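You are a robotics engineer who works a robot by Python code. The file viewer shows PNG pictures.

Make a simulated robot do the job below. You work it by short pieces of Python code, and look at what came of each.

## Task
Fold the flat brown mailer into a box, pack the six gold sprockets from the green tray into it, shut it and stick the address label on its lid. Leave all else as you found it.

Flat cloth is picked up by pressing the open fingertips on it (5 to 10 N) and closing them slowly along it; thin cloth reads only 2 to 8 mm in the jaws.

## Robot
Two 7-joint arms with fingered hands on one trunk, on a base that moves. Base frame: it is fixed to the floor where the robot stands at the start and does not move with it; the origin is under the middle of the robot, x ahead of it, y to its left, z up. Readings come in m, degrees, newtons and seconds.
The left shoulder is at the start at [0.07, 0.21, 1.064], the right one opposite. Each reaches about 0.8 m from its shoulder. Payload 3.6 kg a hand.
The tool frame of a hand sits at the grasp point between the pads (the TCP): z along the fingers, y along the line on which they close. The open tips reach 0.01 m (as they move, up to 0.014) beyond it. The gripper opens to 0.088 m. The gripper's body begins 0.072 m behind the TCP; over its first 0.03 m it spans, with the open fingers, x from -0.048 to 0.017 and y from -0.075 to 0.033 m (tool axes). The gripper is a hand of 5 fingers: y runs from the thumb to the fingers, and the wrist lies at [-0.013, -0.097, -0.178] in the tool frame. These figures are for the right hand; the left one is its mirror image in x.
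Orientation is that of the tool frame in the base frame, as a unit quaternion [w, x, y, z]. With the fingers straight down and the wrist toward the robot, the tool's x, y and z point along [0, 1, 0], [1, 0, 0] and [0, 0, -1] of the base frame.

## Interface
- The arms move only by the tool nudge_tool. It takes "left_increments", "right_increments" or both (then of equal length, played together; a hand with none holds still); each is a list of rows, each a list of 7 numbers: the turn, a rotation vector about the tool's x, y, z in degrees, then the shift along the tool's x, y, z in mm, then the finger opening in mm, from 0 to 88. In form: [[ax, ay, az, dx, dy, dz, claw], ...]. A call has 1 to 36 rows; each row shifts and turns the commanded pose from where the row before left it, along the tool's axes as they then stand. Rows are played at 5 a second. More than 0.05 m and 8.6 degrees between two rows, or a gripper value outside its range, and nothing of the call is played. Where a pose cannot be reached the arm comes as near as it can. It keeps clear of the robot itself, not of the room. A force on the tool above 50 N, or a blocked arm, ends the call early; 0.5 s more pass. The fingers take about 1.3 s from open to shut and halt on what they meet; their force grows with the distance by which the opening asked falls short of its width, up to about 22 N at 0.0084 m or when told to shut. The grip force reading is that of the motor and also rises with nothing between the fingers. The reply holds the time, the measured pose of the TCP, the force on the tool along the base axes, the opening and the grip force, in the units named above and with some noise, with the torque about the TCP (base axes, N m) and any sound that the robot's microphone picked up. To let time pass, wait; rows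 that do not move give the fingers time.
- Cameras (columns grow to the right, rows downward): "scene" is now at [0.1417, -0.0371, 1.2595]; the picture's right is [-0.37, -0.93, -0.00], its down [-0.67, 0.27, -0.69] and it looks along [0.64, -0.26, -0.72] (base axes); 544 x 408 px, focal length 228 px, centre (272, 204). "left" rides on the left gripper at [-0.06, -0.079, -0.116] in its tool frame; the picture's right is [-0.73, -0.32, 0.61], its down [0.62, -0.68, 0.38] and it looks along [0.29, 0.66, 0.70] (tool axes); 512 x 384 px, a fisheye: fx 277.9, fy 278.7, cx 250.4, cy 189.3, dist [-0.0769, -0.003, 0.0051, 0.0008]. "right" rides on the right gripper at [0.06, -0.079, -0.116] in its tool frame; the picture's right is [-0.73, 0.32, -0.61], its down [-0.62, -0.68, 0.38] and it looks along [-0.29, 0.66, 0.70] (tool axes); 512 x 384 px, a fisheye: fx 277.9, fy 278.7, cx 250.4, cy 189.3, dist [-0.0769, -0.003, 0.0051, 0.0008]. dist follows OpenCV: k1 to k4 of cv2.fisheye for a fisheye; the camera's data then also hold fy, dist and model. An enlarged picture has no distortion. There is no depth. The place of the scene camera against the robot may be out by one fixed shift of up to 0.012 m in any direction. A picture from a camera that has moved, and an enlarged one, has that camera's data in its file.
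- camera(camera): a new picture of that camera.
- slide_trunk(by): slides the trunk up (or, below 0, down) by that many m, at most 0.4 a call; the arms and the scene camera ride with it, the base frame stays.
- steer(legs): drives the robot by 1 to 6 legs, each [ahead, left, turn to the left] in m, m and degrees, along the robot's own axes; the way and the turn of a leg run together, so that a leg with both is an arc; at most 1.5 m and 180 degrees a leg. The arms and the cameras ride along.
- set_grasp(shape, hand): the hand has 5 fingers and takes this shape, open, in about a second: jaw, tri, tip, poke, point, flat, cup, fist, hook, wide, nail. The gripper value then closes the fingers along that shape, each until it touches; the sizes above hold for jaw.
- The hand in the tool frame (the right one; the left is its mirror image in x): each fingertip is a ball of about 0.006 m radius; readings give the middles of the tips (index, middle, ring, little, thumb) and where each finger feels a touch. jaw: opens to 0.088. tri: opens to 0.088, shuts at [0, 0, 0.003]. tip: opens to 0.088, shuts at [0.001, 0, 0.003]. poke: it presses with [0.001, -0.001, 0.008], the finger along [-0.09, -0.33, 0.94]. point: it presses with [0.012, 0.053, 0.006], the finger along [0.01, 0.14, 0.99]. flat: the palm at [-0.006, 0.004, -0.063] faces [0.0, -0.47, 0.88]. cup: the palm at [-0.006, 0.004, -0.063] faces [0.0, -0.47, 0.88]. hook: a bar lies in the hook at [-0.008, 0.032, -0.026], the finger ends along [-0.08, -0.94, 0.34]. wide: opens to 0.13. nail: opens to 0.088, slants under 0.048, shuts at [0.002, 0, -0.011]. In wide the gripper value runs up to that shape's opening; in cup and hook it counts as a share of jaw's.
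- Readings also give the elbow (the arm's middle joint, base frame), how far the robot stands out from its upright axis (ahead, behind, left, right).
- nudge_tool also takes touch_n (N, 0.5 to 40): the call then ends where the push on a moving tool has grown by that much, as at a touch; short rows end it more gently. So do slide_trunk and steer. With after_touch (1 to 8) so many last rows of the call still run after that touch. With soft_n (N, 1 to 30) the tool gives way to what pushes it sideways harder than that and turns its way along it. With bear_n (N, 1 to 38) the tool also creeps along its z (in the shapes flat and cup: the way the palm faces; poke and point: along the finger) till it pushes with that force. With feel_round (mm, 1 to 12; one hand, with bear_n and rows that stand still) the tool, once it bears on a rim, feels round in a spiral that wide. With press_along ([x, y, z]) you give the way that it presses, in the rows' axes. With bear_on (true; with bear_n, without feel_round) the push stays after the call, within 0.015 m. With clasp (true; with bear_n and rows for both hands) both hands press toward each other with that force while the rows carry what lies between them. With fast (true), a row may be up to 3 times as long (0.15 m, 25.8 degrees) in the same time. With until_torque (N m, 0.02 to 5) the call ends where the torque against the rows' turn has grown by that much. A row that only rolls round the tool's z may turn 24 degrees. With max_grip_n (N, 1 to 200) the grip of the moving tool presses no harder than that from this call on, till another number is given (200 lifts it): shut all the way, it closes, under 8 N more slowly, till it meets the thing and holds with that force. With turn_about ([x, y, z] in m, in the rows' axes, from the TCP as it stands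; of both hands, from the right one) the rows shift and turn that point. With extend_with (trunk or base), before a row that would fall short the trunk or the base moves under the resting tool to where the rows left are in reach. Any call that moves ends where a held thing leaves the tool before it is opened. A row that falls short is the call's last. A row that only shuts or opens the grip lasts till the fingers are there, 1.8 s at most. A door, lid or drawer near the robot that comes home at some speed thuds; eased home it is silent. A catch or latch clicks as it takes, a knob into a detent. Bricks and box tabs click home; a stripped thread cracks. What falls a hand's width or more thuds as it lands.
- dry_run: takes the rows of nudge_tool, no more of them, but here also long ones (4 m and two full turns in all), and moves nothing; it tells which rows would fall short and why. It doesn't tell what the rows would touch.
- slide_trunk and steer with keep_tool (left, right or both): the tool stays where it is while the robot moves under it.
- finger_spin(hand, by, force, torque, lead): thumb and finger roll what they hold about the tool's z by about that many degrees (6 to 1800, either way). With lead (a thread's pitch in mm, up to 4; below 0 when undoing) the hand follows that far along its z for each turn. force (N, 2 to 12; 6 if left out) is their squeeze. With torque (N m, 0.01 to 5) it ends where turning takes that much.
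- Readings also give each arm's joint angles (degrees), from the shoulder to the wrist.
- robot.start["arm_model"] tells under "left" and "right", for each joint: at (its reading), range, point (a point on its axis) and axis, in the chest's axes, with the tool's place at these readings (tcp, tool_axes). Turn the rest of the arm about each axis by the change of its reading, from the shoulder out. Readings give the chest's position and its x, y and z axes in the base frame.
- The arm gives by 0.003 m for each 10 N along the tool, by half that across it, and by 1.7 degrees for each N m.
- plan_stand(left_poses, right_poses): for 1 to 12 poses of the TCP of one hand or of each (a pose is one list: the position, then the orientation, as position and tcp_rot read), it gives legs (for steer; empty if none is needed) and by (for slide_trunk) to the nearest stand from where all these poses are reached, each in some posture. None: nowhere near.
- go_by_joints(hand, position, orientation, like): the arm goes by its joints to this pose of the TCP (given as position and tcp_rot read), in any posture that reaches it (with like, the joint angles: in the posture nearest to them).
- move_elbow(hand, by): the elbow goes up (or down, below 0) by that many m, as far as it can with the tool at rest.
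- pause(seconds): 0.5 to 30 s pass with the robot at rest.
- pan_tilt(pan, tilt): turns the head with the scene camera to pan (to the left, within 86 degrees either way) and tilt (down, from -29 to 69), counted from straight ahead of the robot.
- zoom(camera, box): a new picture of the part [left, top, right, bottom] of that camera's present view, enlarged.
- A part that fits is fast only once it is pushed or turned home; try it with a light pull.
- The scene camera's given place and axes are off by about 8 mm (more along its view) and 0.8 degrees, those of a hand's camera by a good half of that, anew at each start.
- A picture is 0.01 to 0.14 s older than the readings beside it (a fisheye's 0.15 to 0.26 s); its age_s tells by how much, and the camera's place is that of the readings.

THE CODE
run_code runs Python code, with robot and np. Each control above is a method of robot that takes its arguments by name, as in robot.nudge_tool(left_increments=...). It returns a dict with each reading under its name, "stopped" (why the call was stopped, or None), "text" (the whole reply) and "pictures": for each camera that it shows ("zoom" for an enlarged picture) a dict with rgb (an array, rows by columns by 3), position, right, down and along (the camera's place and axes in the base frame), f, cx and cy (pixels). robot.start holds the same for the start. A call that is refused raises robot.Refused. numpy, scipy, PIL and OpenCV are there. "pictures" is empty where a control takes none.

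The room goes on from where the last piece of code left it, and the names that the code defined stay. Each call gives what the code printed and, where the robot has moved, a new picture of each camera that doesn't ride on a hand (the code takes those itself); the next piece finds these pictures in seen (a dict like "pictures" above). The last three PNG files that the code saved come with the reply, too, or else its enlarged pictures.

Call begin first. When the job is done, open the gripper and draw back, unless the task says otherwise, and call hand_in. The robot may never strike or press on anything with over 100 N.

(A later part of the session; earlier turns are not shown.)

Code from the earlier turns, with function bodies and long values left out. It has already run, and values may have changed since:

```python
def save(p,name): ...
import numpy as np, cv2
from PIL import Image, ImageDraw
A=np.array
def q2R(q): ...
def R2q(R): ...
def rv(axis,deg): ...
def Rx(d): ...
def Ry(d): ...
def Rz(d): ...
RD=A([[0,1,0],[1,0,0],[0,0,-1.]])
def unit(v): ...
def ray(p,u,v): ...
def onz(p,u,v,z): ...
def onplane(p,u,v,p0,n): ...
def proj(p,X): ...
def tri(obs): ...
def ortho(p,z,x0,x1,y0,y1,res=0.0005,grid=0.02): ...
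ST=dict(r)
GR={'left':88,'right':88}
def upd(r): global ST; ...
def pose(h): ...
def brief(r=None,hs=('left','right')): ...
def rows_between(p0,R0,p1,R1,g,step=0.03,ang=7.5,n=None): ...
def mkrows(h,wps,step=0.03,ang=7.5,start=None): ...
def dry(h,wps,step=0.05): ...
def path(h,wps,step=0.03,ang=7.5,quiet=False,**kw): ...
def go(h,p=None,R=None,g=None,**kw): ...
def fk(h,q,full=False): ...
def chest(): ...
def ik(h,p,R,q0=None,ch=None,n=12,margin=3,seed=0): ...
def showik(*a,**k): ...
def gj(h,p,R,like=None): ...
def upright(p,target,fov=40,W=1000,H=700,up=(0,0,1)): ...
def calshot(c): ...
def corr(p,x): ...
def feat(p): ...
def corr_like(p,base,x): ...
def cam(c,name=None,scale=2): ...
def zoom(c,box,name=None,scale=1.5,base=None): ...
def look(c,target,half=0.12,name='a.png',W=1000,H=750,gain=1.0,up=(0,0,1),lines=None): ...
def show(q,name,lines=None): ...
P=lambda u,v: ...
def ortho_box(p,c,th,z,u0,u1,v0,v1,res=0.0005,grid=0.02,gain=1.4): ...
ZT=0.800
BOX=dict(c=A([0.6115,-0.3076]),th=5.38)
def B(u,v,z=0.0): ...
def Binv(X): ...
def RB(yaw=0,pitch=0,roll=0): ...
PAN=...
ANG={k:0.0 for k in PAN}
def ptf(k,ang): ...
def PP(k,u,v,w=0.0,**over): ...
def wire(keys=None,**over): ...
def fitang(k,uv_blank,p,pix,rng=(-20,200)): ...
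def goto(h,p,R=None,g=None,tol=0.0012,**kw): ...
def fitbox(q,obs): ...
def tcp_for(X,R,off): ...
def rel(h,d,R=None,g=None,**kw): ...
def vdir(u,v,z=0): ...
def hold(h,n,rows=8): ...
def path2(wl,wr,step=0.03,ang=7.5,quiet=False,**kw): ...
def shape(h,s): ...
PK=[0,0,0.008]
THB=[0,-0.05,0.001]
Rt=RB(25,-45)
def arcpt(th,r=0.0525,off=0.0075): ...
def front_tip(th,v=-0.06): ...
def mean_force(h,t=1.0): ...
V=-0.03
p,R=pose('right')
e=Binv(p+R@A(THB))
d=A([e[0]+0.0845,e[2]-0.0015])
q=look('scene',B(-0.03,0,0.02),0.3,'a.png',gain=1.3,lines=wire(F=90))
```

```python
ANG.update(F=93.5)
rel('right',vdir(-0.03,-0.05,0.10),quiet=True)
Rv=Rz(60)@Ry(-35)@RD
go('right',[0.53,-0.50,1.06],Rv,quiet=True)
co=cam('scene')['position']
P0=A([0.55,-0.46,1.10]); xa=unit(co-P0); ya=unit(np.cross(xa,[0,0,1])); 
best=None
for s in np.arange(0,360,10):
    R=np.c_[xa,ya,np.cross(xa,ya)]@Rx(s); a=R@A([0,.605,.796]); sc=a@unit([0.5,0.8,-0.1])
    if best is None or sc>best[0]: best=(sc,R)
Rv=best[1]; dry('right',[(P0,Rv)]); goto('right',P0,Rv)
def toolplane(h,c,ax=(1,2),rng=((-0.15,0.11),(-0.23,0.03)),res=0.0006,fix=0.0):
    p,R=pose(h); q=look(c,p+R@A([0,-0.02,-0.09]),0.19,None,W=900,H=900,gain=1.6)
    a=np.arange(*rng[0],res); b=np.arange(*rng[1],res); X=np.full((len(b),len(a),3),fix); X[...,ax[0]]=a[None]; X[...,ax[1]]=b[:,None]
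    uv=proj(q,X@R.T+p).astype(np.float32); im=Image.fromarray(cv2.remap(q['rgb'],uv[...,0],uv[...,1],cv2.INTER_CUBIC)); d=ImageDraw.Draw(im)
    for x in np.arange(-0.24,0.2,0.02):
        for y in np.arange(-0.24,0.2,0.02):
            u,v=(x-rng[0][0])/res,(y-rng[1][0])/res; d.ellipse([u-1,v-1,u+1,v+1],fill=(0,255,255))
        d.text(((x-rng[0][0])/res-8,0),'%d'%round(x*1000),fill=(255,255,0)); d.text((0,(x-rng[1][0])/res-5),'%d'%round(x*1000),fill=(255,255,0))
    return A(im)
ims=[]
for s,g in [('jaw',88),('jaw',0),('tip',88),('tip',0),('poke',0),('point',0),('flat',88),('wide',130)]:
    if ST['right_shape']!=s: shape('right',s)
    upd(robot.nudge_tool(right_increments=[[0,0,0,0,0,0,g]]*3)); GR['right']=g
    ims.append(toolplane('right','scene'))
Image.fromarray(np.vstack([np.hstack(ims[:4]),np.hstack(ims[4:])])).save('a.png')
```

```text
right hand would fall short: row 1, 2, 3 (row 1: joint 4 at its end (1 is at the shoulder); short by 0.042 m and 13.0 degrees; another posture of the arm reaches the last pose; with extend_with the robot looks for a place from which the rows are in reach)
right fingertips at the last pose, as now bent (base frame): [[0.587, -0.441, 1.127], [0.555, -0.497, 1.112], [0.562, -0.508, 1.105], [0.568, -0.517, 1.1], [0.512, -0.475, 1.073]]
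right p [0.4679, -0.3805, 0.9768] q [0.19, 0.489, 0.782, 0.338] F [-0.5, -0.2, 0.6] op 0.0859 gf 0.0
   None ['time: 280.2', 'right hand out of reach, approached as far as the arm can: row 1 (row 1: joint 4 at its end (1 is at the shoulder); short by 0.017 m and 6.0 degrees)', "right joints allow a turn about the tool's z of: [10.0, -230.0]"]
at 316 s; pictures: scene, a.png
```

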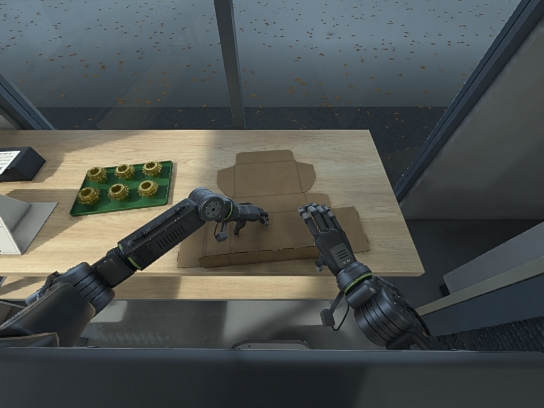

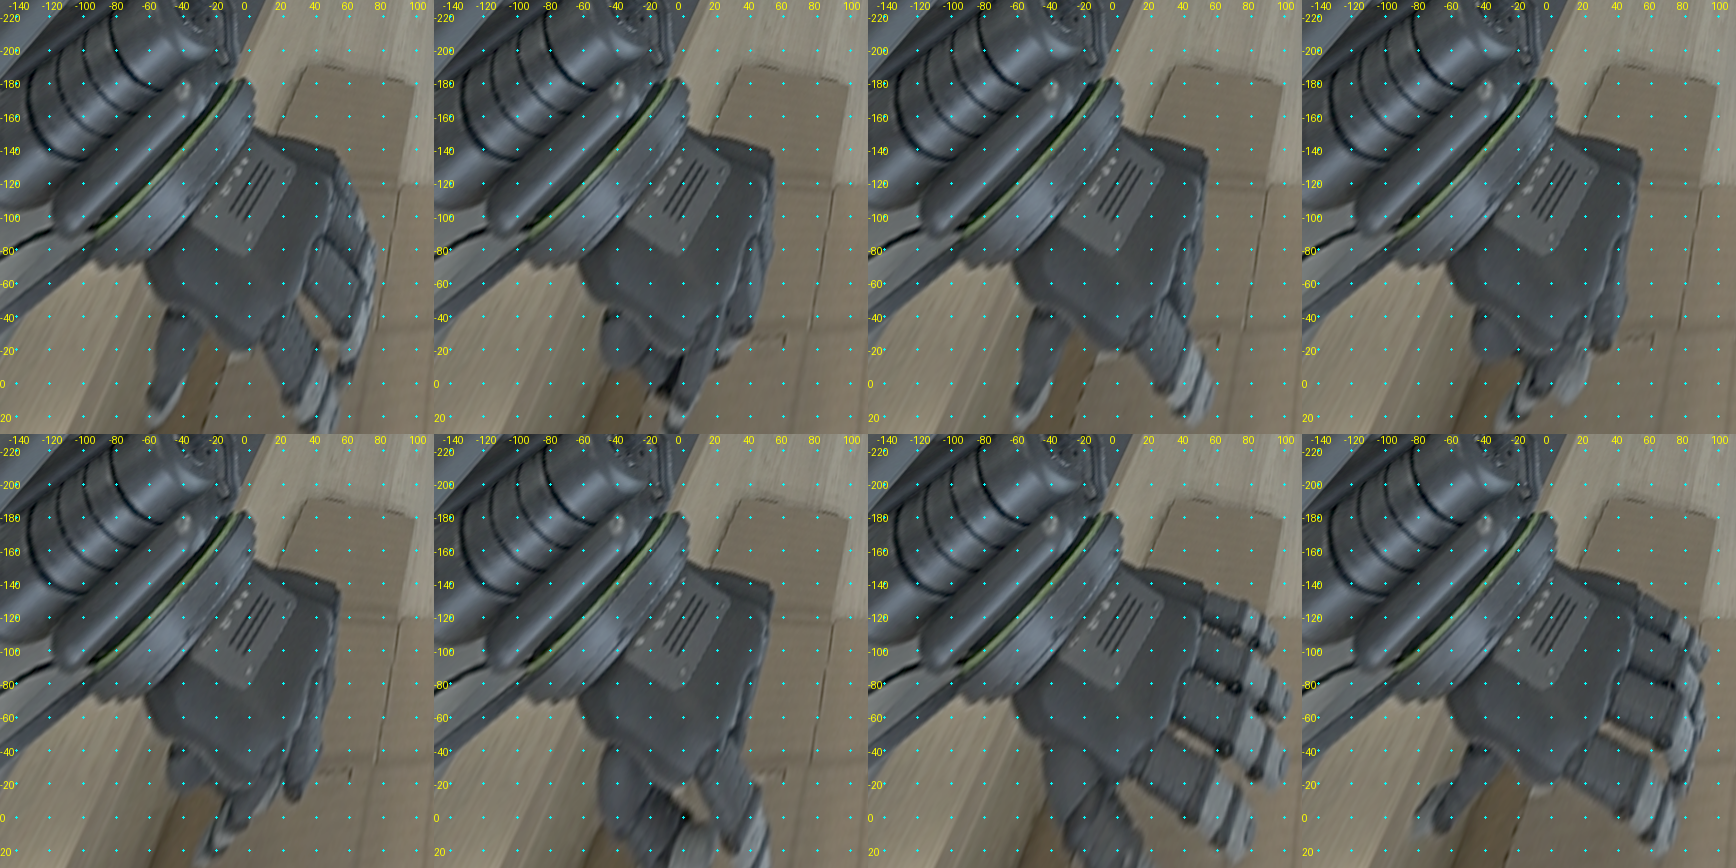

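```python
class Short(Exception): pass
def chk(r):
    if 'out of reach' in r['text'] or 'fall short' in r['text']:
        brief(r); raise Short()
    return r
_path=path; _path2=path2
def path(h,wps,**kw): return chk(_path(h,wps,**kw))
def path2(wl,wr,**kw): return chk(_path2(wl,wr,**kw))
shape('right','jaw')
P0=A([0.68,-0.50,1.05]); xa=unit(co-P0); ya=unit(np.cross(xa,[0,0,1])); best=None
for s in np.arange(0,360,10):
    R=np.c_[xa,ya,np.cross(xa,ya)]@Rx(s); a=R@A([0,.605,.796]); sc=a@unit([0.6,0.5,-0.6])
    if best is None or sc>best[0]: best=(sc,R)
Rv=best[1]; print(Rv, Rv@A([0,.605,.796]))
r=dry('right',[([0.58,-0.45,1.0],),(P0,Rv)])
```

```text
[[-0.7162  0.638  -0.2828]
 [ 0.323   0.6623  0.676 ]
 [ 0.6186  0.3929 -0.6804]] [ 0.1609  0.9388 -0.304 ]
every row is in reach
right fingertips at the last pose, as now bent (base frame): [[0.709, -0.464, 1.072], [0.719, -0.468, 1.063], [0.731, -0.474, 1.058], [0.743, -0.491, 1.059], [0.648, -0.532, 1.031]]
at 319 s; pictures: scene
```

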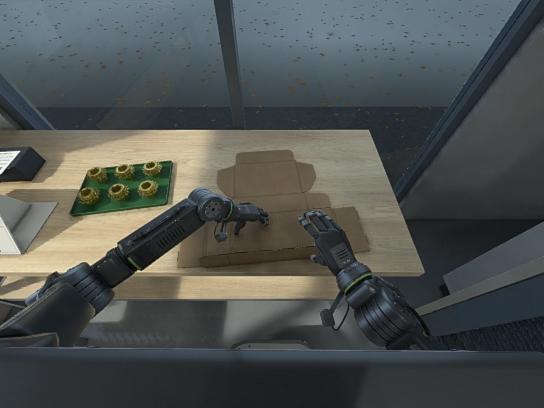

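```python
path('right',[([0.58,-0.45,1.0],),(P0,Rv)])
ims=[]
for s,g in [('jaw',88),('jaw',0),('tip',88),('tip',0),('poke',0),('point',0),('flat',88),('wide',130)]:
    if ST['right_shape']!=s: shape('right',s)
    upd(robot.nudge_tool(right_increments=[[0,0,0,0,0,0,g]]*3)); GR['right']=g
    ims.append(toolplane('right','scene'))
Image.fromarray(np.vstack([np.hstack(ims[:4]),np.hstack(ims[4:])])).save('a.png')
print(ST['right_fingertips'])
```

```text
right p [0.6823, -0.499, 1.0514] q [-0.26, 0.276, 0.873, 0.307] F [-0.2, 1.5, 0.0] op 0.0823 gf 0.1
   None ['time: 325.4', "right joints allow a turn about the tool's z of: [50.0, -10.0]"]
[[0.0051, 0.0701, -0.0119], [-0.009, 0.0711, -0.0106], [-0.0226, 0.072, -0.0147], [-0.0387, 0.0666, -0.0328], [0.0012, -0.0709, -0.0126]]
at 354 s; pictures: scene, a.png
```

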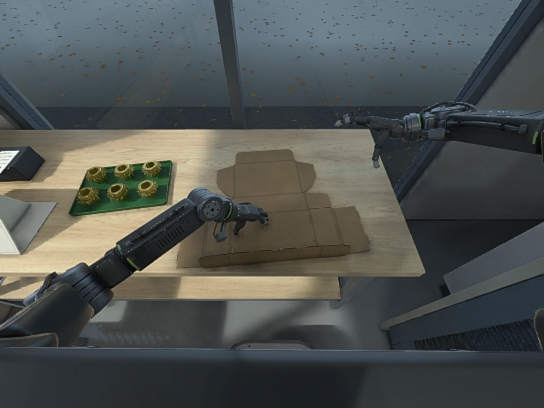

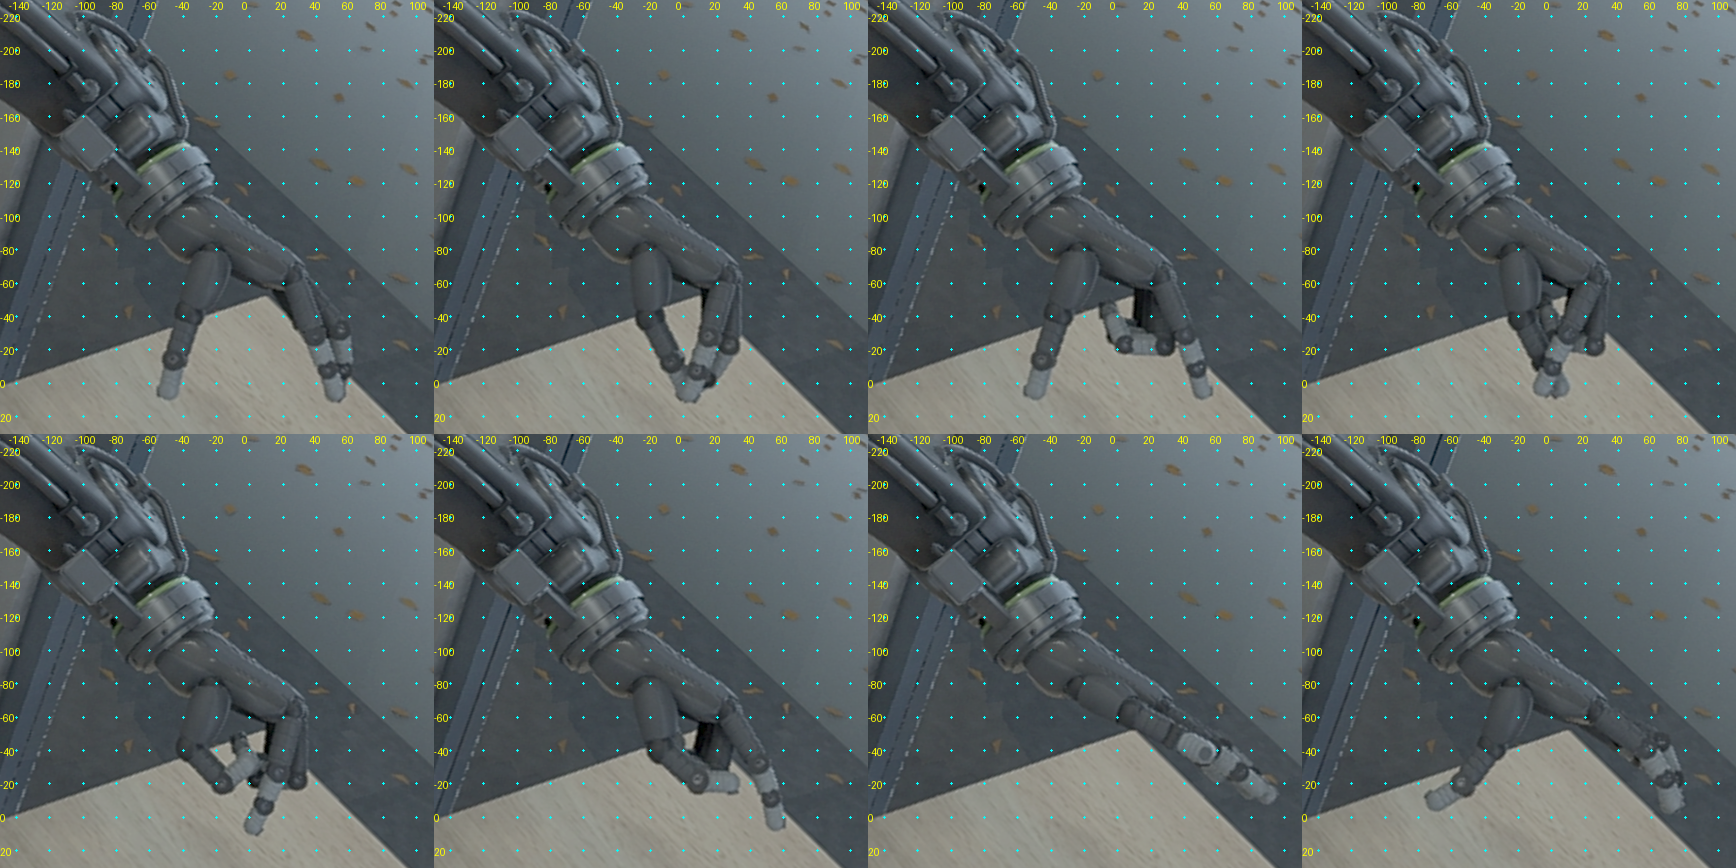

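```python
lib4=r'''
def _chain(pts,r,n=3):
    out=[]
    for a,b in zip(pts[:-1],pts[1:]):
        for t in np.linspace(0,1,n,endpoint=False): out.append(list(A(a)*(1-t)+A(b)*t)+[r])
    return out+[list(pts[-1])+[0.006]]
def hand_spheres(h,s,g):
    S={}
    S['wrist']=[[-.013,-.097,-.178,.043],[-.013,-.07,-.142,.033],[-.013,-.052,-.118,.031]]
    S['cam']=[[.065,-.090,-.130,.021],[.035,-.07,-.13,.008]]
    S['palm']=[[x,y,z,r] for x in(-.034,-.015,.003) for y,z,r in[(-.035,-.092,.017),(-.008,-.082,.015),(.02,-.063,.012)]]
    X=[.005,-.009,-.023,-.036]; f=min(g,88)/88.
    mix=lambda a,b:[tuple(A(p)*(1-f)+A(q)*f) for p,q in zip(a,b)]
    curl=[(.024,-.06),(.025,-.022),(.002,-.024),(-.004,-.04)]
    jawf=mix([(.024,-.06),(.025,-.024),(.012,-.006),(.006,.003)],[(.024,-.06),(.045,-.028),(.05,-.009),(.05,.002)])
    jawt=mix([(-.02,-.07),(-.02,-.04),(-.01,-.012),(-.006,.003)],[(-.024,-.07),(-.036,-.042),(-.046,-.015),(-.05,.001)])
    F=[jawf]*4; T=[(0.002,)+p for p in jawt]
    if s=='tri': F=[jawf,jawf,curl,curl]
    if s in('tip','nail'): F=[jawf,curl,curl,curl]
    if s=='nail' and g<=50:
        y=g/2000+.006; F[0]=[(.024,-.06),(y+.02,-.04),(y+.011,-.022),(y,-.0115)]; T=[(0,-.024,-.07),(0,-y-.012,-.05),(0,-y-.014,-.024),(0,-y,-.0115)]
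    if s=='poke': F=[[(.024,-.06),(.018,-.025),(.008,-.007),(.002,.003)],curl,curl,curl]; T=[(.004,-.024,-.07),(.006,-.037,-.042),(.008,-.017,-.02),(.008,0,-.033)]
    if s=='point': F=[[(.024,-.06),(.045,-.032),(.052,-.012),(.0545,-.001)],curl,curl,curl]; T=[(.005,-.02,-.07),(.012,-.012,-.04),(.014,.008,-.021),(.015,.028,-.023)]; X[0]=.010
    if s=='wide':
        f=g/130.; F=[mix([(.024,-.06),(.025,-.024),(.012,-.006),(.006,.003)],[(.024,-.06),(.06,-.043),(.071,-.025),(.071,-.011)])]*4
        T=[(0.002,)+p for p in mix([(-.02,-.07),(-.02,-.04),(-.01,-.012),(-.006,.003)],[(-.024,-.07),(-.036,-.042),(-.055,-.02),(-.071,-.012)])]
    for i,n in enumerate(['index','middle','ring','little']):
        pts=[(X[i],y,z-(0,0,.003,.015)[i]*(j>0)) for j,(y,z) in enumerate(F[i])]
        if s=='flat': pts=[(X[i],.024,-.058),[(.009,.08,-.0205),(-.009,.0835,-.011),(-.026,.072,-.0115),(-.047,.055,-.0216)][i]]
        S[n]=_chain(pts,.007,3 if s!='flat' else 8)
    if s=='flat': T=[(.01,-.025,-.078),(.022,0,-.065),(.03,.025,-.05),(.035,.048,-.04)]
    S['thumb']=_chain(T,.0075); 
    for k in range(3): S['thumb'][k][3]=.012
    names=sum([[k]*len(v) for k,v in S.items()],[]); M=A(sum(S.values(),[]))
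    if h=='left': M[:,0]*=-1
    return names,M
def polydist(P2,poly):
    poly=A(poly); a=poly; b=np.roll(poly,-1,0); d=b-a
    t=np.clip(((P2[:,None]-a)*d).sum(-1)/(d*d).sum(-1),0,1); dist=np.linalg.norm(P2[:,None]-a-t[...,None]*d,axis=-1).min(1)
    x,y=P2[:,0:1],P2[:,1:2]
    ins=(((a[:,1]>y)!=(b[:,1]>y))&(x<(b[:,0]-a[:,0])*(y-a[:,1])/(b[:,1]-a[:,1]+1e-12)+a[:,0])).sum(1)%2==1
    return np.where(ins,0,dist)
def clear(h,p,R,s=None,g=None,lim=0.012,other=None,pr=True,**over):
    s=s or ST[h+'_shape']; g=GR[h] if g is None else g
    names,M=hand_spheres(h,s,g); W=M[:,:3]@R.T+A(p); out={}
    Lc=(W-A([BOX['c'][0],BOX['c'][1],ZT]))@Rz(BOX['th']); a=dict(ANG); a.update(over)
    def add(k,d):
        for n,x in zip(names,d):
            if x<lim and x<out.get((n,k),9): out[(n,k)]=x
    for k in PAN:
        Rk,t=ptf(k,a); Q=(Lc-t)@Rk; add(k,np.hypot(polydist(Q[:,:2],PAN[k][3]),Q[:,2]-0.0015)-0.0015-M[:,3])
    add('table',np.linalg.norm(np.maximum(np.c_[0.453-W[:,0],-0.72-W[:,1],W[:,2]-ZT],0),axis=1)-M[:,3])
    if other is not None:
        oh='left' if h=='right' else 'right'; op,oR=other[:2]; n2,M2=hand_spheres(oh,other[2] if len(other)>2 else ST[oh+'_shape'],other[3] if len(other)>3 else GR[oh]); W2=M2[:,:3]@oR.T+A(op)
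        add('other',(np.linalg.norm(W[:,None]-W2[None],axis=-1)-M2[None,:,3]).min(1)-M[:,3])
    txt=', '.join('%s-%s %d'%(n,k,round(x*1000)) for (n,k),x in sorted(out.items(),key=lambda z:z[1])[:8])
    if pr: print('   ',h,txt or 'clear')
    return out
'''
open('lib4.py','w').write(lib4); exec(lib4)
clear('left',*pose('left'))
shape('right','jaw')
path('right',[([0.55,-0.52,1.0],Rz(60)@Ry(-20)@RD),([0.45,-0.55,0.93],Rz(100)@Ry(-25)@RD)])
pr_=cam('right'); q=upright(pr_,[0.25,-0.3,0.7],90,900,700); 
show(q,'a.png',[[[0.30,-0.5,0.8],[0.30,-0.1,0.8]],[[0.11,-0.3,0.3],[0.11,-0.3,1.2]]])
```

```text
left thumb-base -1, index-base 0, middle-base 1, thumb-table 2, index-table 3, middle-table 4, ring-base 4, ring-table 7
right p [0.4499, -0.5524, 0.9302] q [-0.016, -0.086, 0.973, 0.214] F [0.2, 0.0, -0.4] op 0.0813 gf 0.1
   None ['time: 360.2', "right joints allow a turn about the tool's z of: [60.0, -270.0]"]
at 361 s; pictures: scene, a.png
```

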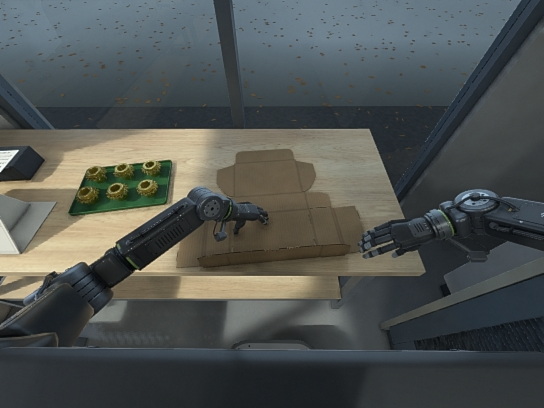

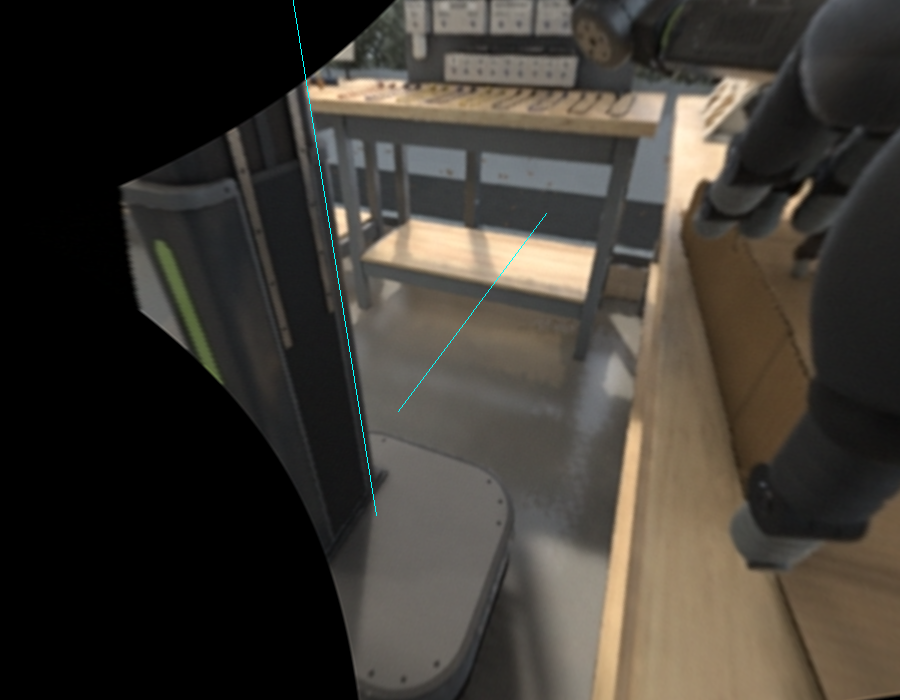

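```python
go('right',[0.42,-0.66,0.98],Rz(40)@Ry(-20)@RD,quiet=True)
rel('left',[0,0,0.10],quiet=True)
def boxpose(c,th,loc,Rloc): return A([c[0],c[1],ZT])+Rz(th)@A(loc), Rz(th)@Rloc
loc=[-0.0845+0.003,0.045,0.054]; Rloc=Ry(-8)@RD
c0,th0=BOX['c'].copy(),BOX['th']
traj=[(c0,th0),(A([0.59,-0.30]),-15),(A([0.60,-0.29]),-40),(A([0.60,-0.275]),-65),(A([0.60,-0.26]),-85),(A([0.60,-0.25]),-105)]
p0,R0=boxpose(c0,th0,loc,Rloc)
clear('left',p0,R0,g=40)
dry('left',[(p0+[0,0,0.07],R0),(p0,R0)]+[boxpose(c,t,loc,Rloc) for c,t in traj[1:]]);
```

```text
left clear
left hand would fall short: row 6 (row 6: joint 3, 6 at its end (1 is at the shoulder); short by 0.012 m and 1.0 degrees; another posture of the arm reaches the last pose; with extend_with the robot looks for a place from which the rows are in reach)
left fingertips at the last pose, as now bent (base frame): [[0.646, -0.23, 0.86], [0.659, -0.235, 0.859], [0.672, -0.239, 0.862], [0.686, -0.237, 0.878], [0.676, -0.136, 0.847]]
at 368 s; pictures: scene
```

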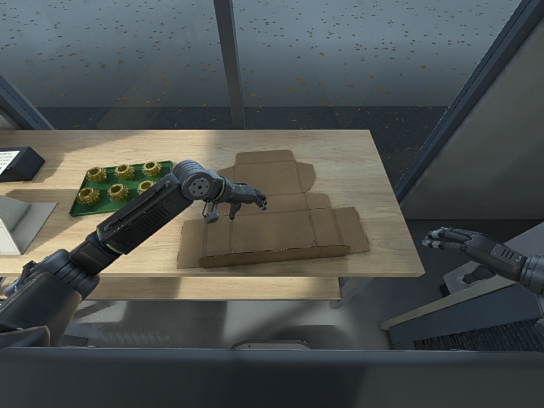

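```python
for pit,v in [(-15,0.06),(-20,0.045)]:
    loc=[-0.0845+0.003,v,0.054]; Rloc=Ry(pit)@RD
    p0,R0=boxpose(c0,th0,loc,Rloc)
    dry('left',[(p0+[0,0,0.06],R0),(p0,R0)]+[boxpose(c,t,loc,Rloc) for c,t in traj[1:]]);
```

```text
every row is in reach
left fingertips at the last pose, as now bent (base frame): [[0.66, -0.233, 0.866], [0.673, -0.238, 0.865], [0.687, -0.241, 0.868], [0.701, -0.238, 0.883], [0.69, -0.141, 0.841]]
every row is in reach
left fingertips at the last pose, as now bent (base frame): [[0.646, -0.228, 0.87], [0.659, -0.233, 0.869], [0.673, -0.236, 0.872], [0.688, -0.232, 0.886], [0.675, -0.139, 0.837]]
at 370 s; pictures: scene
```

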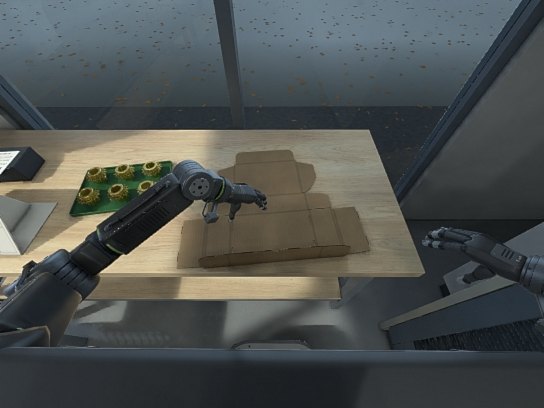

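```python
loc=[-0.0845+0.003,0.06,0.052]; Rloc=Ry(-15)@RD
p0,R0=boxpose(c0,th0,loc,Rloc)
path('left',[(p0+[0,0,0.06],R0,45)],quiet=True); goto('left',p0,R0)
def grip(h,g,n=5,**kw):
    r=upd(robot.nudge_tool(**{h+'_increments':[[0,0,0,0,0,0,g]]*n},**kw)); GR[h]=g; brief(r,(h,)); print(r.get(h+'_touch')); return r
grip('left',0)
c,t=traj[1]; go('left',*boxpose(c,t,loc,Rloc),step=0.008,ang=3); BOX.update(c=c,th=t)
q=look('scene',B(0.03,0,0.0),0.38,'a.png',gain=1.3,lines=wire())
```

```text
left p [0.4794, -0.2428, 0.8504] q [0.088, 0.669, 0.732, 0.096] F [0.3, 0.0, 0.0] op 0.0442 gf 0.0
   None ['time: 378.0', "left joints allow a turn about the tool's z of: [300.0, -30.0]"]
left p [0.4796, -0.2429, 0.8502] q [0.087, 0.67, 0.731, 0.094] F [-0.5, 0.5, 0.3] op 0.0 gf 21.7
   None ['time: 381.1', "left joints allow a turn about the tool's z of: [300.0, -30.0]"]
[[-0.0051, -0.0024, 0.0032], [0.0092, -0.0029, 0.002], [0.023, -0.0043, -0.0001], [0.0353, -0.003, -0.0106], [-0.0006, -0.0052, 0.0018]]
left p [0.5282, -0.2209, 0.8522] q [0.105, 0.785, 0.604, 0.082] F [0.0, 0.4, 0.4] op 0.0 gf 22.1
   None ['time: 383.4', "left joints allow a turn about the tool's z of: [290.0, -50.0]"]
at 384 s; pictures: scene, a.png
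```

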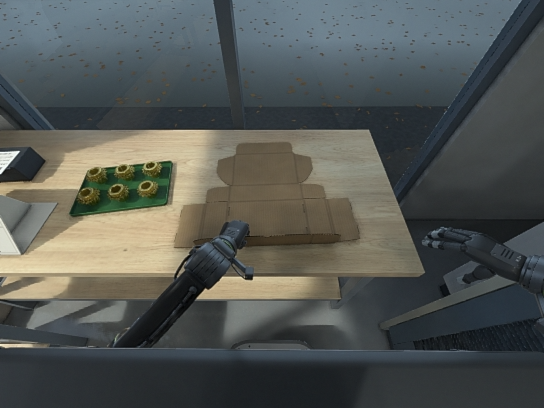

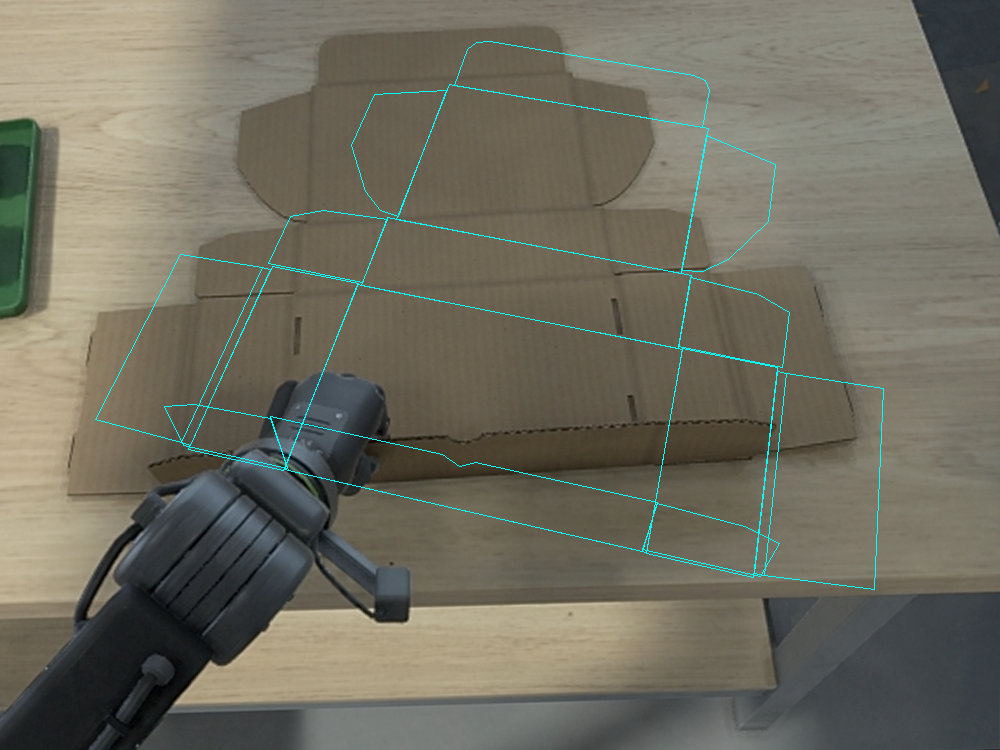

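```python
fitbox(q,[('IL',(-.079,.281),(68,494)),('IL',(.079,.281),(99,313)),('IR',(-.079,-.281),(856,438)),('IR',(.079,-.281),(807,265)),('base',(.045,-.1245),(617,316)),('base',(.045,.1245),(297,335))])
pl,Rl=pose('left'); locL=Binv(pl); print(locL)
shape('right','poke')
PKB=[0.002,0.002,0.003]
locR=[-0.0845+0.003+0.009,-0.108,0.050]
c0,th0=BOX['c'].copy(),BOX['th']
traj=[(c0,th0),(A([0.60,-0.285]),-15),(A([0.60,-0.285]),-40),(A([0.60,-0.275]),-65),(A([0.60,-0.26]),-85),(A([0.60,-0.25]),-105)]
def rpose(c,t,dz=0,du=0):
    Rr=Rz(30)@Ry(0)@RD
    return tcp_for(boxpose(c,t,A(locR)+[du,0,dz],RD)[0],Rr,PKB),Rr
WL=[boxpose(c,t,locL,Rz(0)@Rloc) for c,t in traj[1:]]; WR=[rpose(c,t) for c,t in traj[1:]]
dry('right',[rpose(c0,th0,0.06,0.02),rpose(c0,th0,0,0.02)]+WR); dry('left',WL)
for (c,t),wl,wr in zip(traj[1:],WL,WR):
    BOX.update(c=c,th=t); clear('right',*wr,other=wl,lim=0.02)
BOX.update(c=c0,th=th0)
```

```text
{'c': array([ 0.6175, -0.2782]), 'th': np.float64(2.736953576822138)} [-0.2  1.1  0.5 -2.   0.7  0.9 -1.3 -1.6 -0.4  0.9  0.6  0.4]
[-0.0864  0.0615  0.0522]
right hand would fall short: row 17, 18, 19 (row 17: the arm would meet the other arm; short by 0.025 m and 0.0 degrees; the last pose is in reach with the trunk moved by -0.1 m; with extend_with the robot looks for a place from which the rows are in reach)
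right fingertips at the last pose, as now bent (base frame): [[0.513, -0.153, 0.851], [0.514, -0.164, 0.891], [0.518, -0.177, 0.896], [0.522, -0.187, 0.901], [0.509, -0.147, 0.886]]
every row is in reach
left fingertips at the last pose, as now bent (base frame): [[0.676, -0.184, 0.85], [0.69, -0.185, 0.85], [0.704, -0.186, 0.853], [0.717, -0.19, 0.863], [0.684, -0.175, 0.848]]
    right thumb-F -2, index-F -1, thumb-FR 6, middle-F 7, middle-FR 12, index-FR 16, ring-F 17, ring-FR 18
    right thumb-F -5, thumb-FR -3, index-F -2, middle-F 10, index-FR 14, middle-FR 16
    right thumb-F -6, thumb-FR -5, index-F -5, middle-F 8, index-FR 13
    right index-F -8, middle-F -1, thumb-F 0, thumb-FR 1, index-FR 12, ring-F 12
    right index-F -8, middle-F -7, ring-F 1, thumb-F 3, thumb-FR 6, index-FR 12, little-F 16
at 388 s; pictures: scene
```

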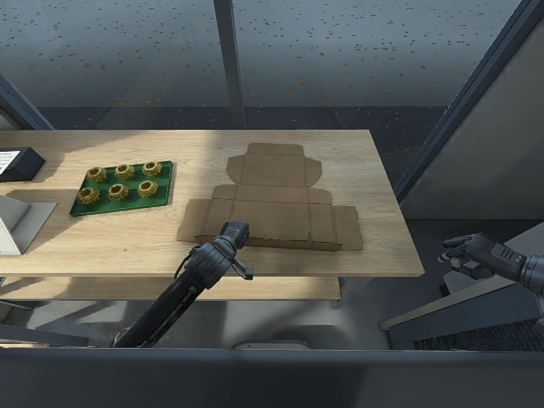

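```python
locR=[-0.0845+0.003+0.009,-0.108,0.056]
WL=[boxpose(c,t,locL,Rloc) for c,t in traj[1:]]; WR=[rpose(c,t) for c,t in traj[1:]]
path('right',[rpose(c0,th0,0.06,0.02),rpose(c0,th0,0,0.02),rpose(c0,th0,0,0.003)],quiet=True)
path2(WL[:2],WR[:2],step=0.008,ang=3)
BOX.update(c=traj[2][0],th=traj[2][1])
q=look('scene',B(0.03,0,0.0),0.38,'a.png',gain=1.3,lines=wire())
```

```text
left p [0.5733, -0.1851, 0.8519] q [0.117, 0.899, 0.418, 0.055] F [-1.4, 1.0, -0.3] op 0.0 gf 21.4
right p [0.4755, -0.3245, 0.8587] q [-0.002, 0.5, 0.866, 0.001] F [-0.2, -0.5, 0.1] op 0.0 gf 0.0
   None ['time: 397.4', "left joints allow a turn about the tool's z of: [240.0, -80.0]", "right joints allow a turn about the tool's z of: [0.0, -240.0]"]
at 397 s; pictures: scene, a.png
```

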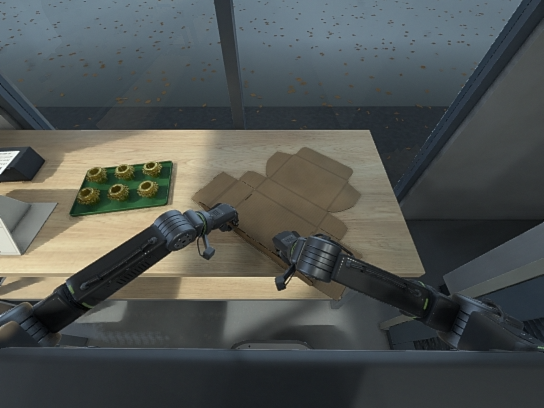

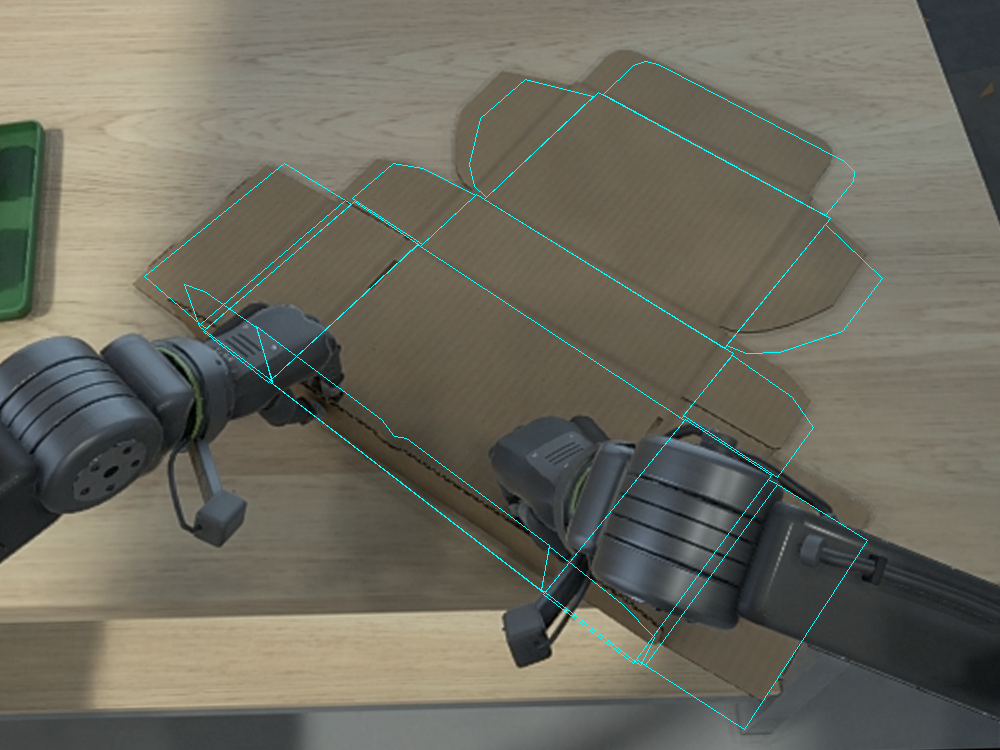

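```python
def rows2(wl,wr,step=0.03,ang=7.5):
    (pl,Rl),(pr,Rr)=pose('left'),pose('right'); L=[];Q=[]; gl,gr=GR['left'],GR['right']
    for a,b in zip(wl,wr):
        n=max(len(rows_between(pl,Rl,A(a[0]),a[1],gl,step,ang)),len(rows_between(pr,Rr,A(b[0]),b[1],gr,step,ang)))
        L+=rows_between(pl,Rl,A(a[0]),a[1],gl,n=n); Q+=rows_between(pr,Rr,A(b[0]),b[1],gr,n=n); pl,Rl,pr,Rr=A(a[0]),a[1],A(b[0]),b[1]
    return L,Q
def dry2(wl,wr):
    L,Q=rows2(wl,wr,0.04,12); r=robot.dry_run(left_increments=L,right_increments=Q); t=r['text'].split('\n')[0]; print([l for l in r['text'].split('\n') if 'fingertips' not in l]); return 'every row' in r['text']
def rpose(c,t,dz=0,du=0,yaw=30):
    Rr=Rz(yaw)@Ry(-8)@RD
    return tcp_for(boxpose(c,t,A(locR)+[du,0,dz],RD)[0],Rr,PKB),Rr
WR=[rpose(c,t,0,0.002,y) for (c,t),y in zip(traj[3:],[40,50,60])]; WL=[boxpose(c,t,locL,Rloc) for c,t in traj[3:]]
if dry2(WL,WR):
    path2(WL,WR,step=0.008,ang=3)
    BOX.update(c=traj[-1][0],th=traj[-1][1])
q=look('scene',B(0.05,0,0.0),0.38,'a.png',gain=1.3,lines=wire())
```

```text
['every row is in reach']
left p [0.6828, -0.1818, 0.852] q [0.13, 0.983, -0.129, -0.016] F [0.3, 0.5, -0.7] op 0.0 gf 22.0
right p [0.5153, -0.158, 0.8582] q [0.019, 0.258, 0.963, 0.068] F [1.1, -0.1, -0.3] op 0.0 gf 0.0
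   None ['time: 404.5', "left joints allow a turn about the tool's z of: [0.0, -210.0]", "right joints allow a turn about the tool's z of: [50.0, -130.0]"]
at 405 s; pictures: scene, a.png
```

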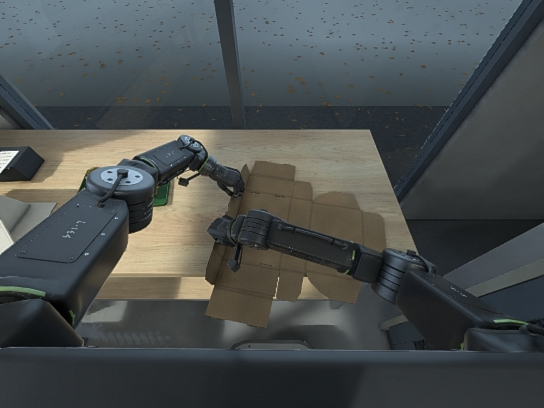

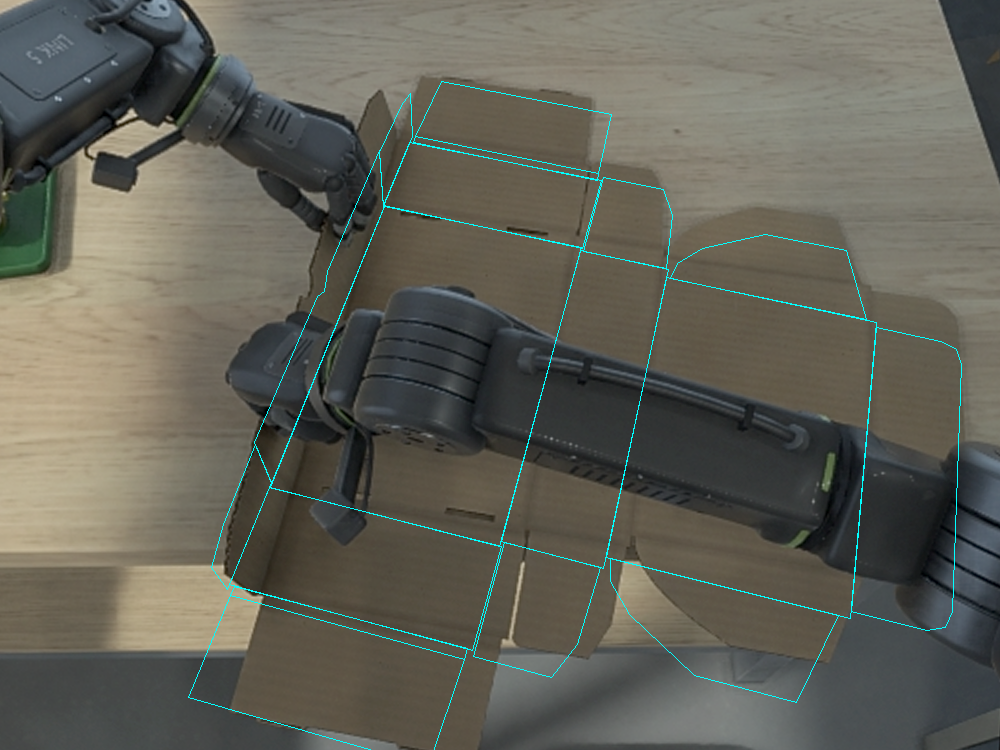

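```python
rel('right',[0,-0.01,0.07],quiet=True)
go('right',[0.44,-0.62,1.0],Rz(45)@Ry(-15)@RD,quiet=True)
q=look('scene',B(0.08,0,0.0),0.42,'a.png',gain=1.3,lines=wire())
print(ST['left_joint angles'],ST['right_joint angles'])
```

```text
[69.0, 13.0, -107.5, 19.7, -23.5, 79.9, 63.6] [-8.2, 128.5, -47.1, 133.6, 62.6, 28.3, 13.5]
at 410 s; pictures: scene, a.png
```

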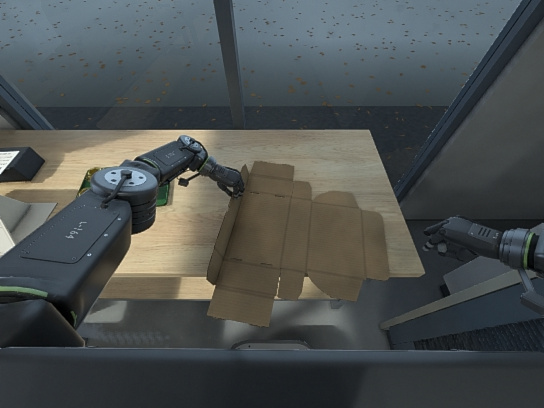

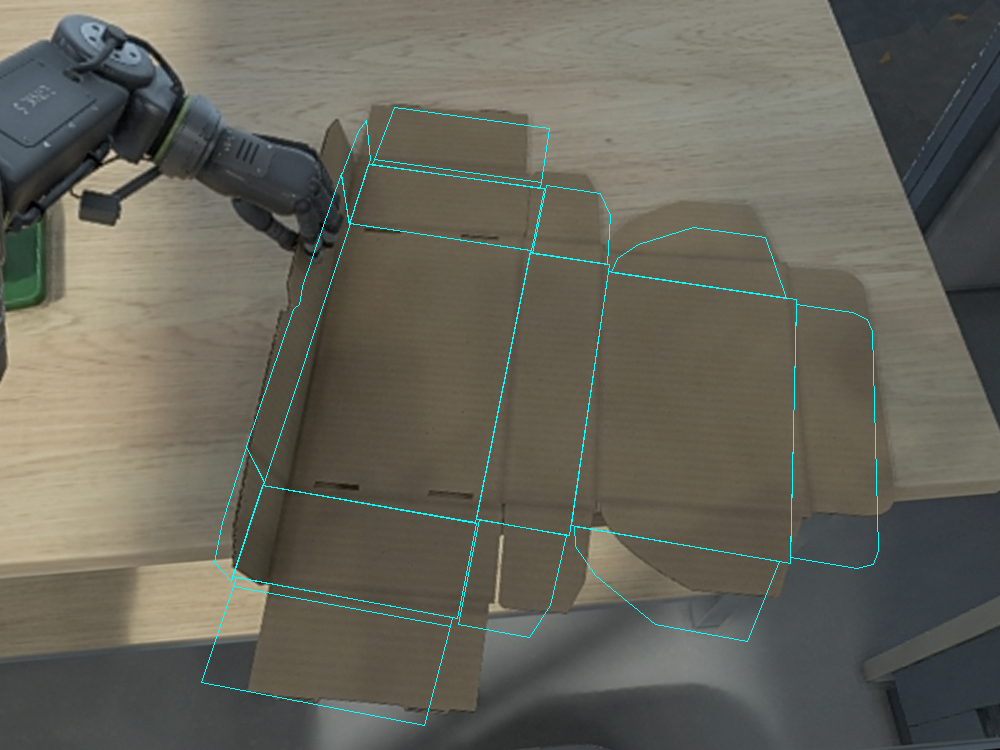

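```python
fitbox(q,[('base',(.045,-.1245),(451,495)),('base',(-.045,-.1245),(336,486)),('base',(.045,.1245),(479,237)),('base',(-.045,.1245),(383,230)),('DR',(.294,-.183),(779,596)),('IL',(-.079,.281),(372,105))])
grip('left',45)
rel('left',[-0.02,0,0.06],quiet=True)
go('left',[0.55,-0.10,0.97],Rz(-55)@Ry(-15)@RD); print(ST['left_joint angles'])
Rr=Rz(15)@Ry(-10)@RD
path('right',[(tcp_for(B(0.25,0.2,0.05),Rr,PK),Rr),(tcp_for(B(0.25,0.2,0.012),Rr,PK),Rr)],quiet=True)
goto('right',tcp_for(B(0.25,0.2,0.0005),Rr,PK),Rr,step=0.004)
rel('right',[-0.055,-0.005,0],step=0.005)
rel('right',[0.005,0,0.06],quiet=True)
go('right',[0.44,-0.66,0.95],Rz(45)@Ry(-15)@RD,quiet=True)
q=look('scene',B(0.08,0,0.0),0.42,'a.png',gain=1.3,lines=wire())
```

```text
{'c': array([ 0.6059, -0.256 ]), 'th': np.float64(-99.41586295625434)} [-0.5 -0.6  0.  -0.5  1.1  0.7 -0.4  1.3 -0.  -0.3 -0.2 -0.1]
left p [0.6812, -0.1804, 0.8528] q [0.129, 0.983, -0.128, -0.015] F [0.4, 0.0, 0.3] op 0.0435 gf 0.0
   None ['time: 413.0', "left joints allow a turn about the tool's z of: [0.0, -210.0]"]
None
left p [0.5525, -0.1006, 0.9715] q [0.124, 0.945, 0.299, 0.038] F [-1.4, -0.1, 0.3] op 0.0435 gf 0.0
   None ['time: 416.7', "left joints allow a turn about the tool's z of: [0.0, 0.0]"]
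[117.9, 68.8, -148.2, 121.5, -64.9, 7.2, 143.5]
right p [0.7599, -0.5349, 0.8096] q [0.052, 0.607, 0.79, 0.069] F [-0.2, 0.1, 2.3] op 0.0 gf 0.0
   None ['time: 422.6', "right joints allow a turn about the tool's z of: [110.0, -50.0]"]
right p [0.7042, -0.5396, 0.8087] q [0.052, 0.607, 0.79, 0.069] F [1.2, -0.1, 1.9] op 0.0 gf 0.1
   None ['time: 425.6', "right joints allow a turn about the tool's z of: [100.0, -90.0]"]
at 430 s; pictures: scene, a.png
```

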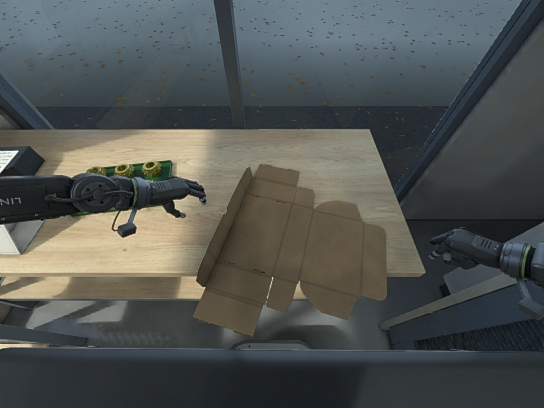

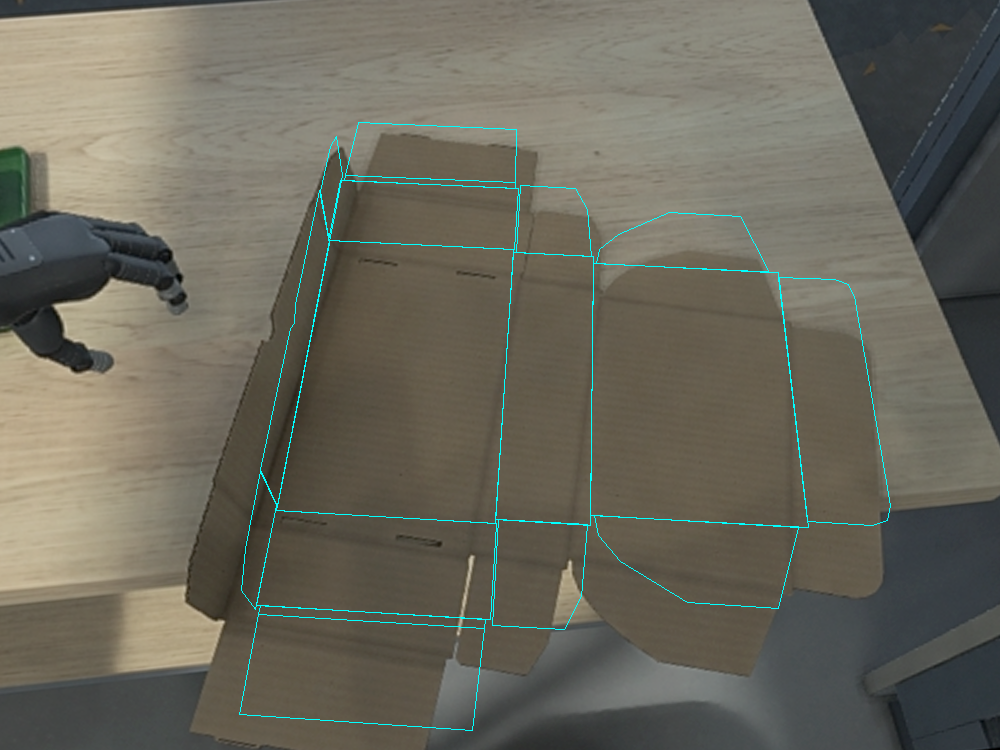

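```python
fitbox(q,[('base',(.045,-.1245),(419,541)),('base',(-.045,-.1245),(304,521)),('base',(.045,.1245),(476,275)),('base',(-.045,.1245),(378,262)),('DR',(.294,-.183),(751,675)),('IL',(-.079,.281),(381,134))])
print(fitang('F',(-.147,0),q,(273,335)))
print(ST['left_elbow'],ST['left_joint angles'],ST['right_elbow'],ST['right_joint angles'])
for yaw in (0,20,35,50):
    Rh=RB(yaw,-5); ph=B(-0.018,0.0,0.011)
    print('yaw',yaw,BOX['th']+yaw); clear('left',ph,Rh,'jaw',0,lim=0.02,K=127,lid=0,F=85)
showik('left',B(-0.018,0,0.011),RB(25,-5),n=8);
```

```text
{'c': array([ 0.5867, -0.2484]), 'th': np.float64(-105.12851039632716)} [ 0.2 -0.6 -0.4  1.1  0.4  0.3  0.2  0.3 -0.1  0.  -0.2 -1.6]
(np.float64(83.0), 0.30173319681197913)
[0.3013, 0.1914, 1.2759] [117.8, 69.2, -147.5, 121.7, -67.3, 7.9, 146.0] [0.2583, -0.7755, 1.372] [-20.6, 123.1, -44.6, 122.5, 61.4, 35.6, 10.8]
yaw 0 -105.12851039632716
    left thumb-base -2, index-base 0, middle-base 0, thumb-table 1, ring-base 3, index-table 3, middle-table 3, ring-table 6
yaw 20 -85.12851039632716
    left thumb-base -2, index-base 0, middle-base 0, thumb-table 1, ring-base 3, index-table 3, middle-table 3, ring-table 6
yaw 35 -70.12851039632716
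    left thumb-base -2, index-base 0, middle-base 0, thumb-table 1, ring-base 3, index-table 3, middle-table 3, ring-table 6
yaw 50 -55.12851039632716
    left cam-lid -7, cam-DR -7, wrist-T -4, wrist-lid -2, thumb-base -2, index-base 0, middle-base 0, thumb-table 1
  q [ 54.  37. -84.  85. -85.  38. 130.] margin 42 elbow [0.39 0.07 1.09]
  q [ 44.  35. -69.  85.  86. -47. -50.] margin 34 elbow [0.37 0.07 1.05]
  q [ 28.  26. -41.  85.  70. -64. -54.] margin 17 elbow [0.33 0.03 1.  ]
  q [  90.   23. -144.   85. -159.  -15. -121.] margin 3 elbow [0.47 0.01 1.21]
at 430 s; pictures: none, as the robot has not moved
```

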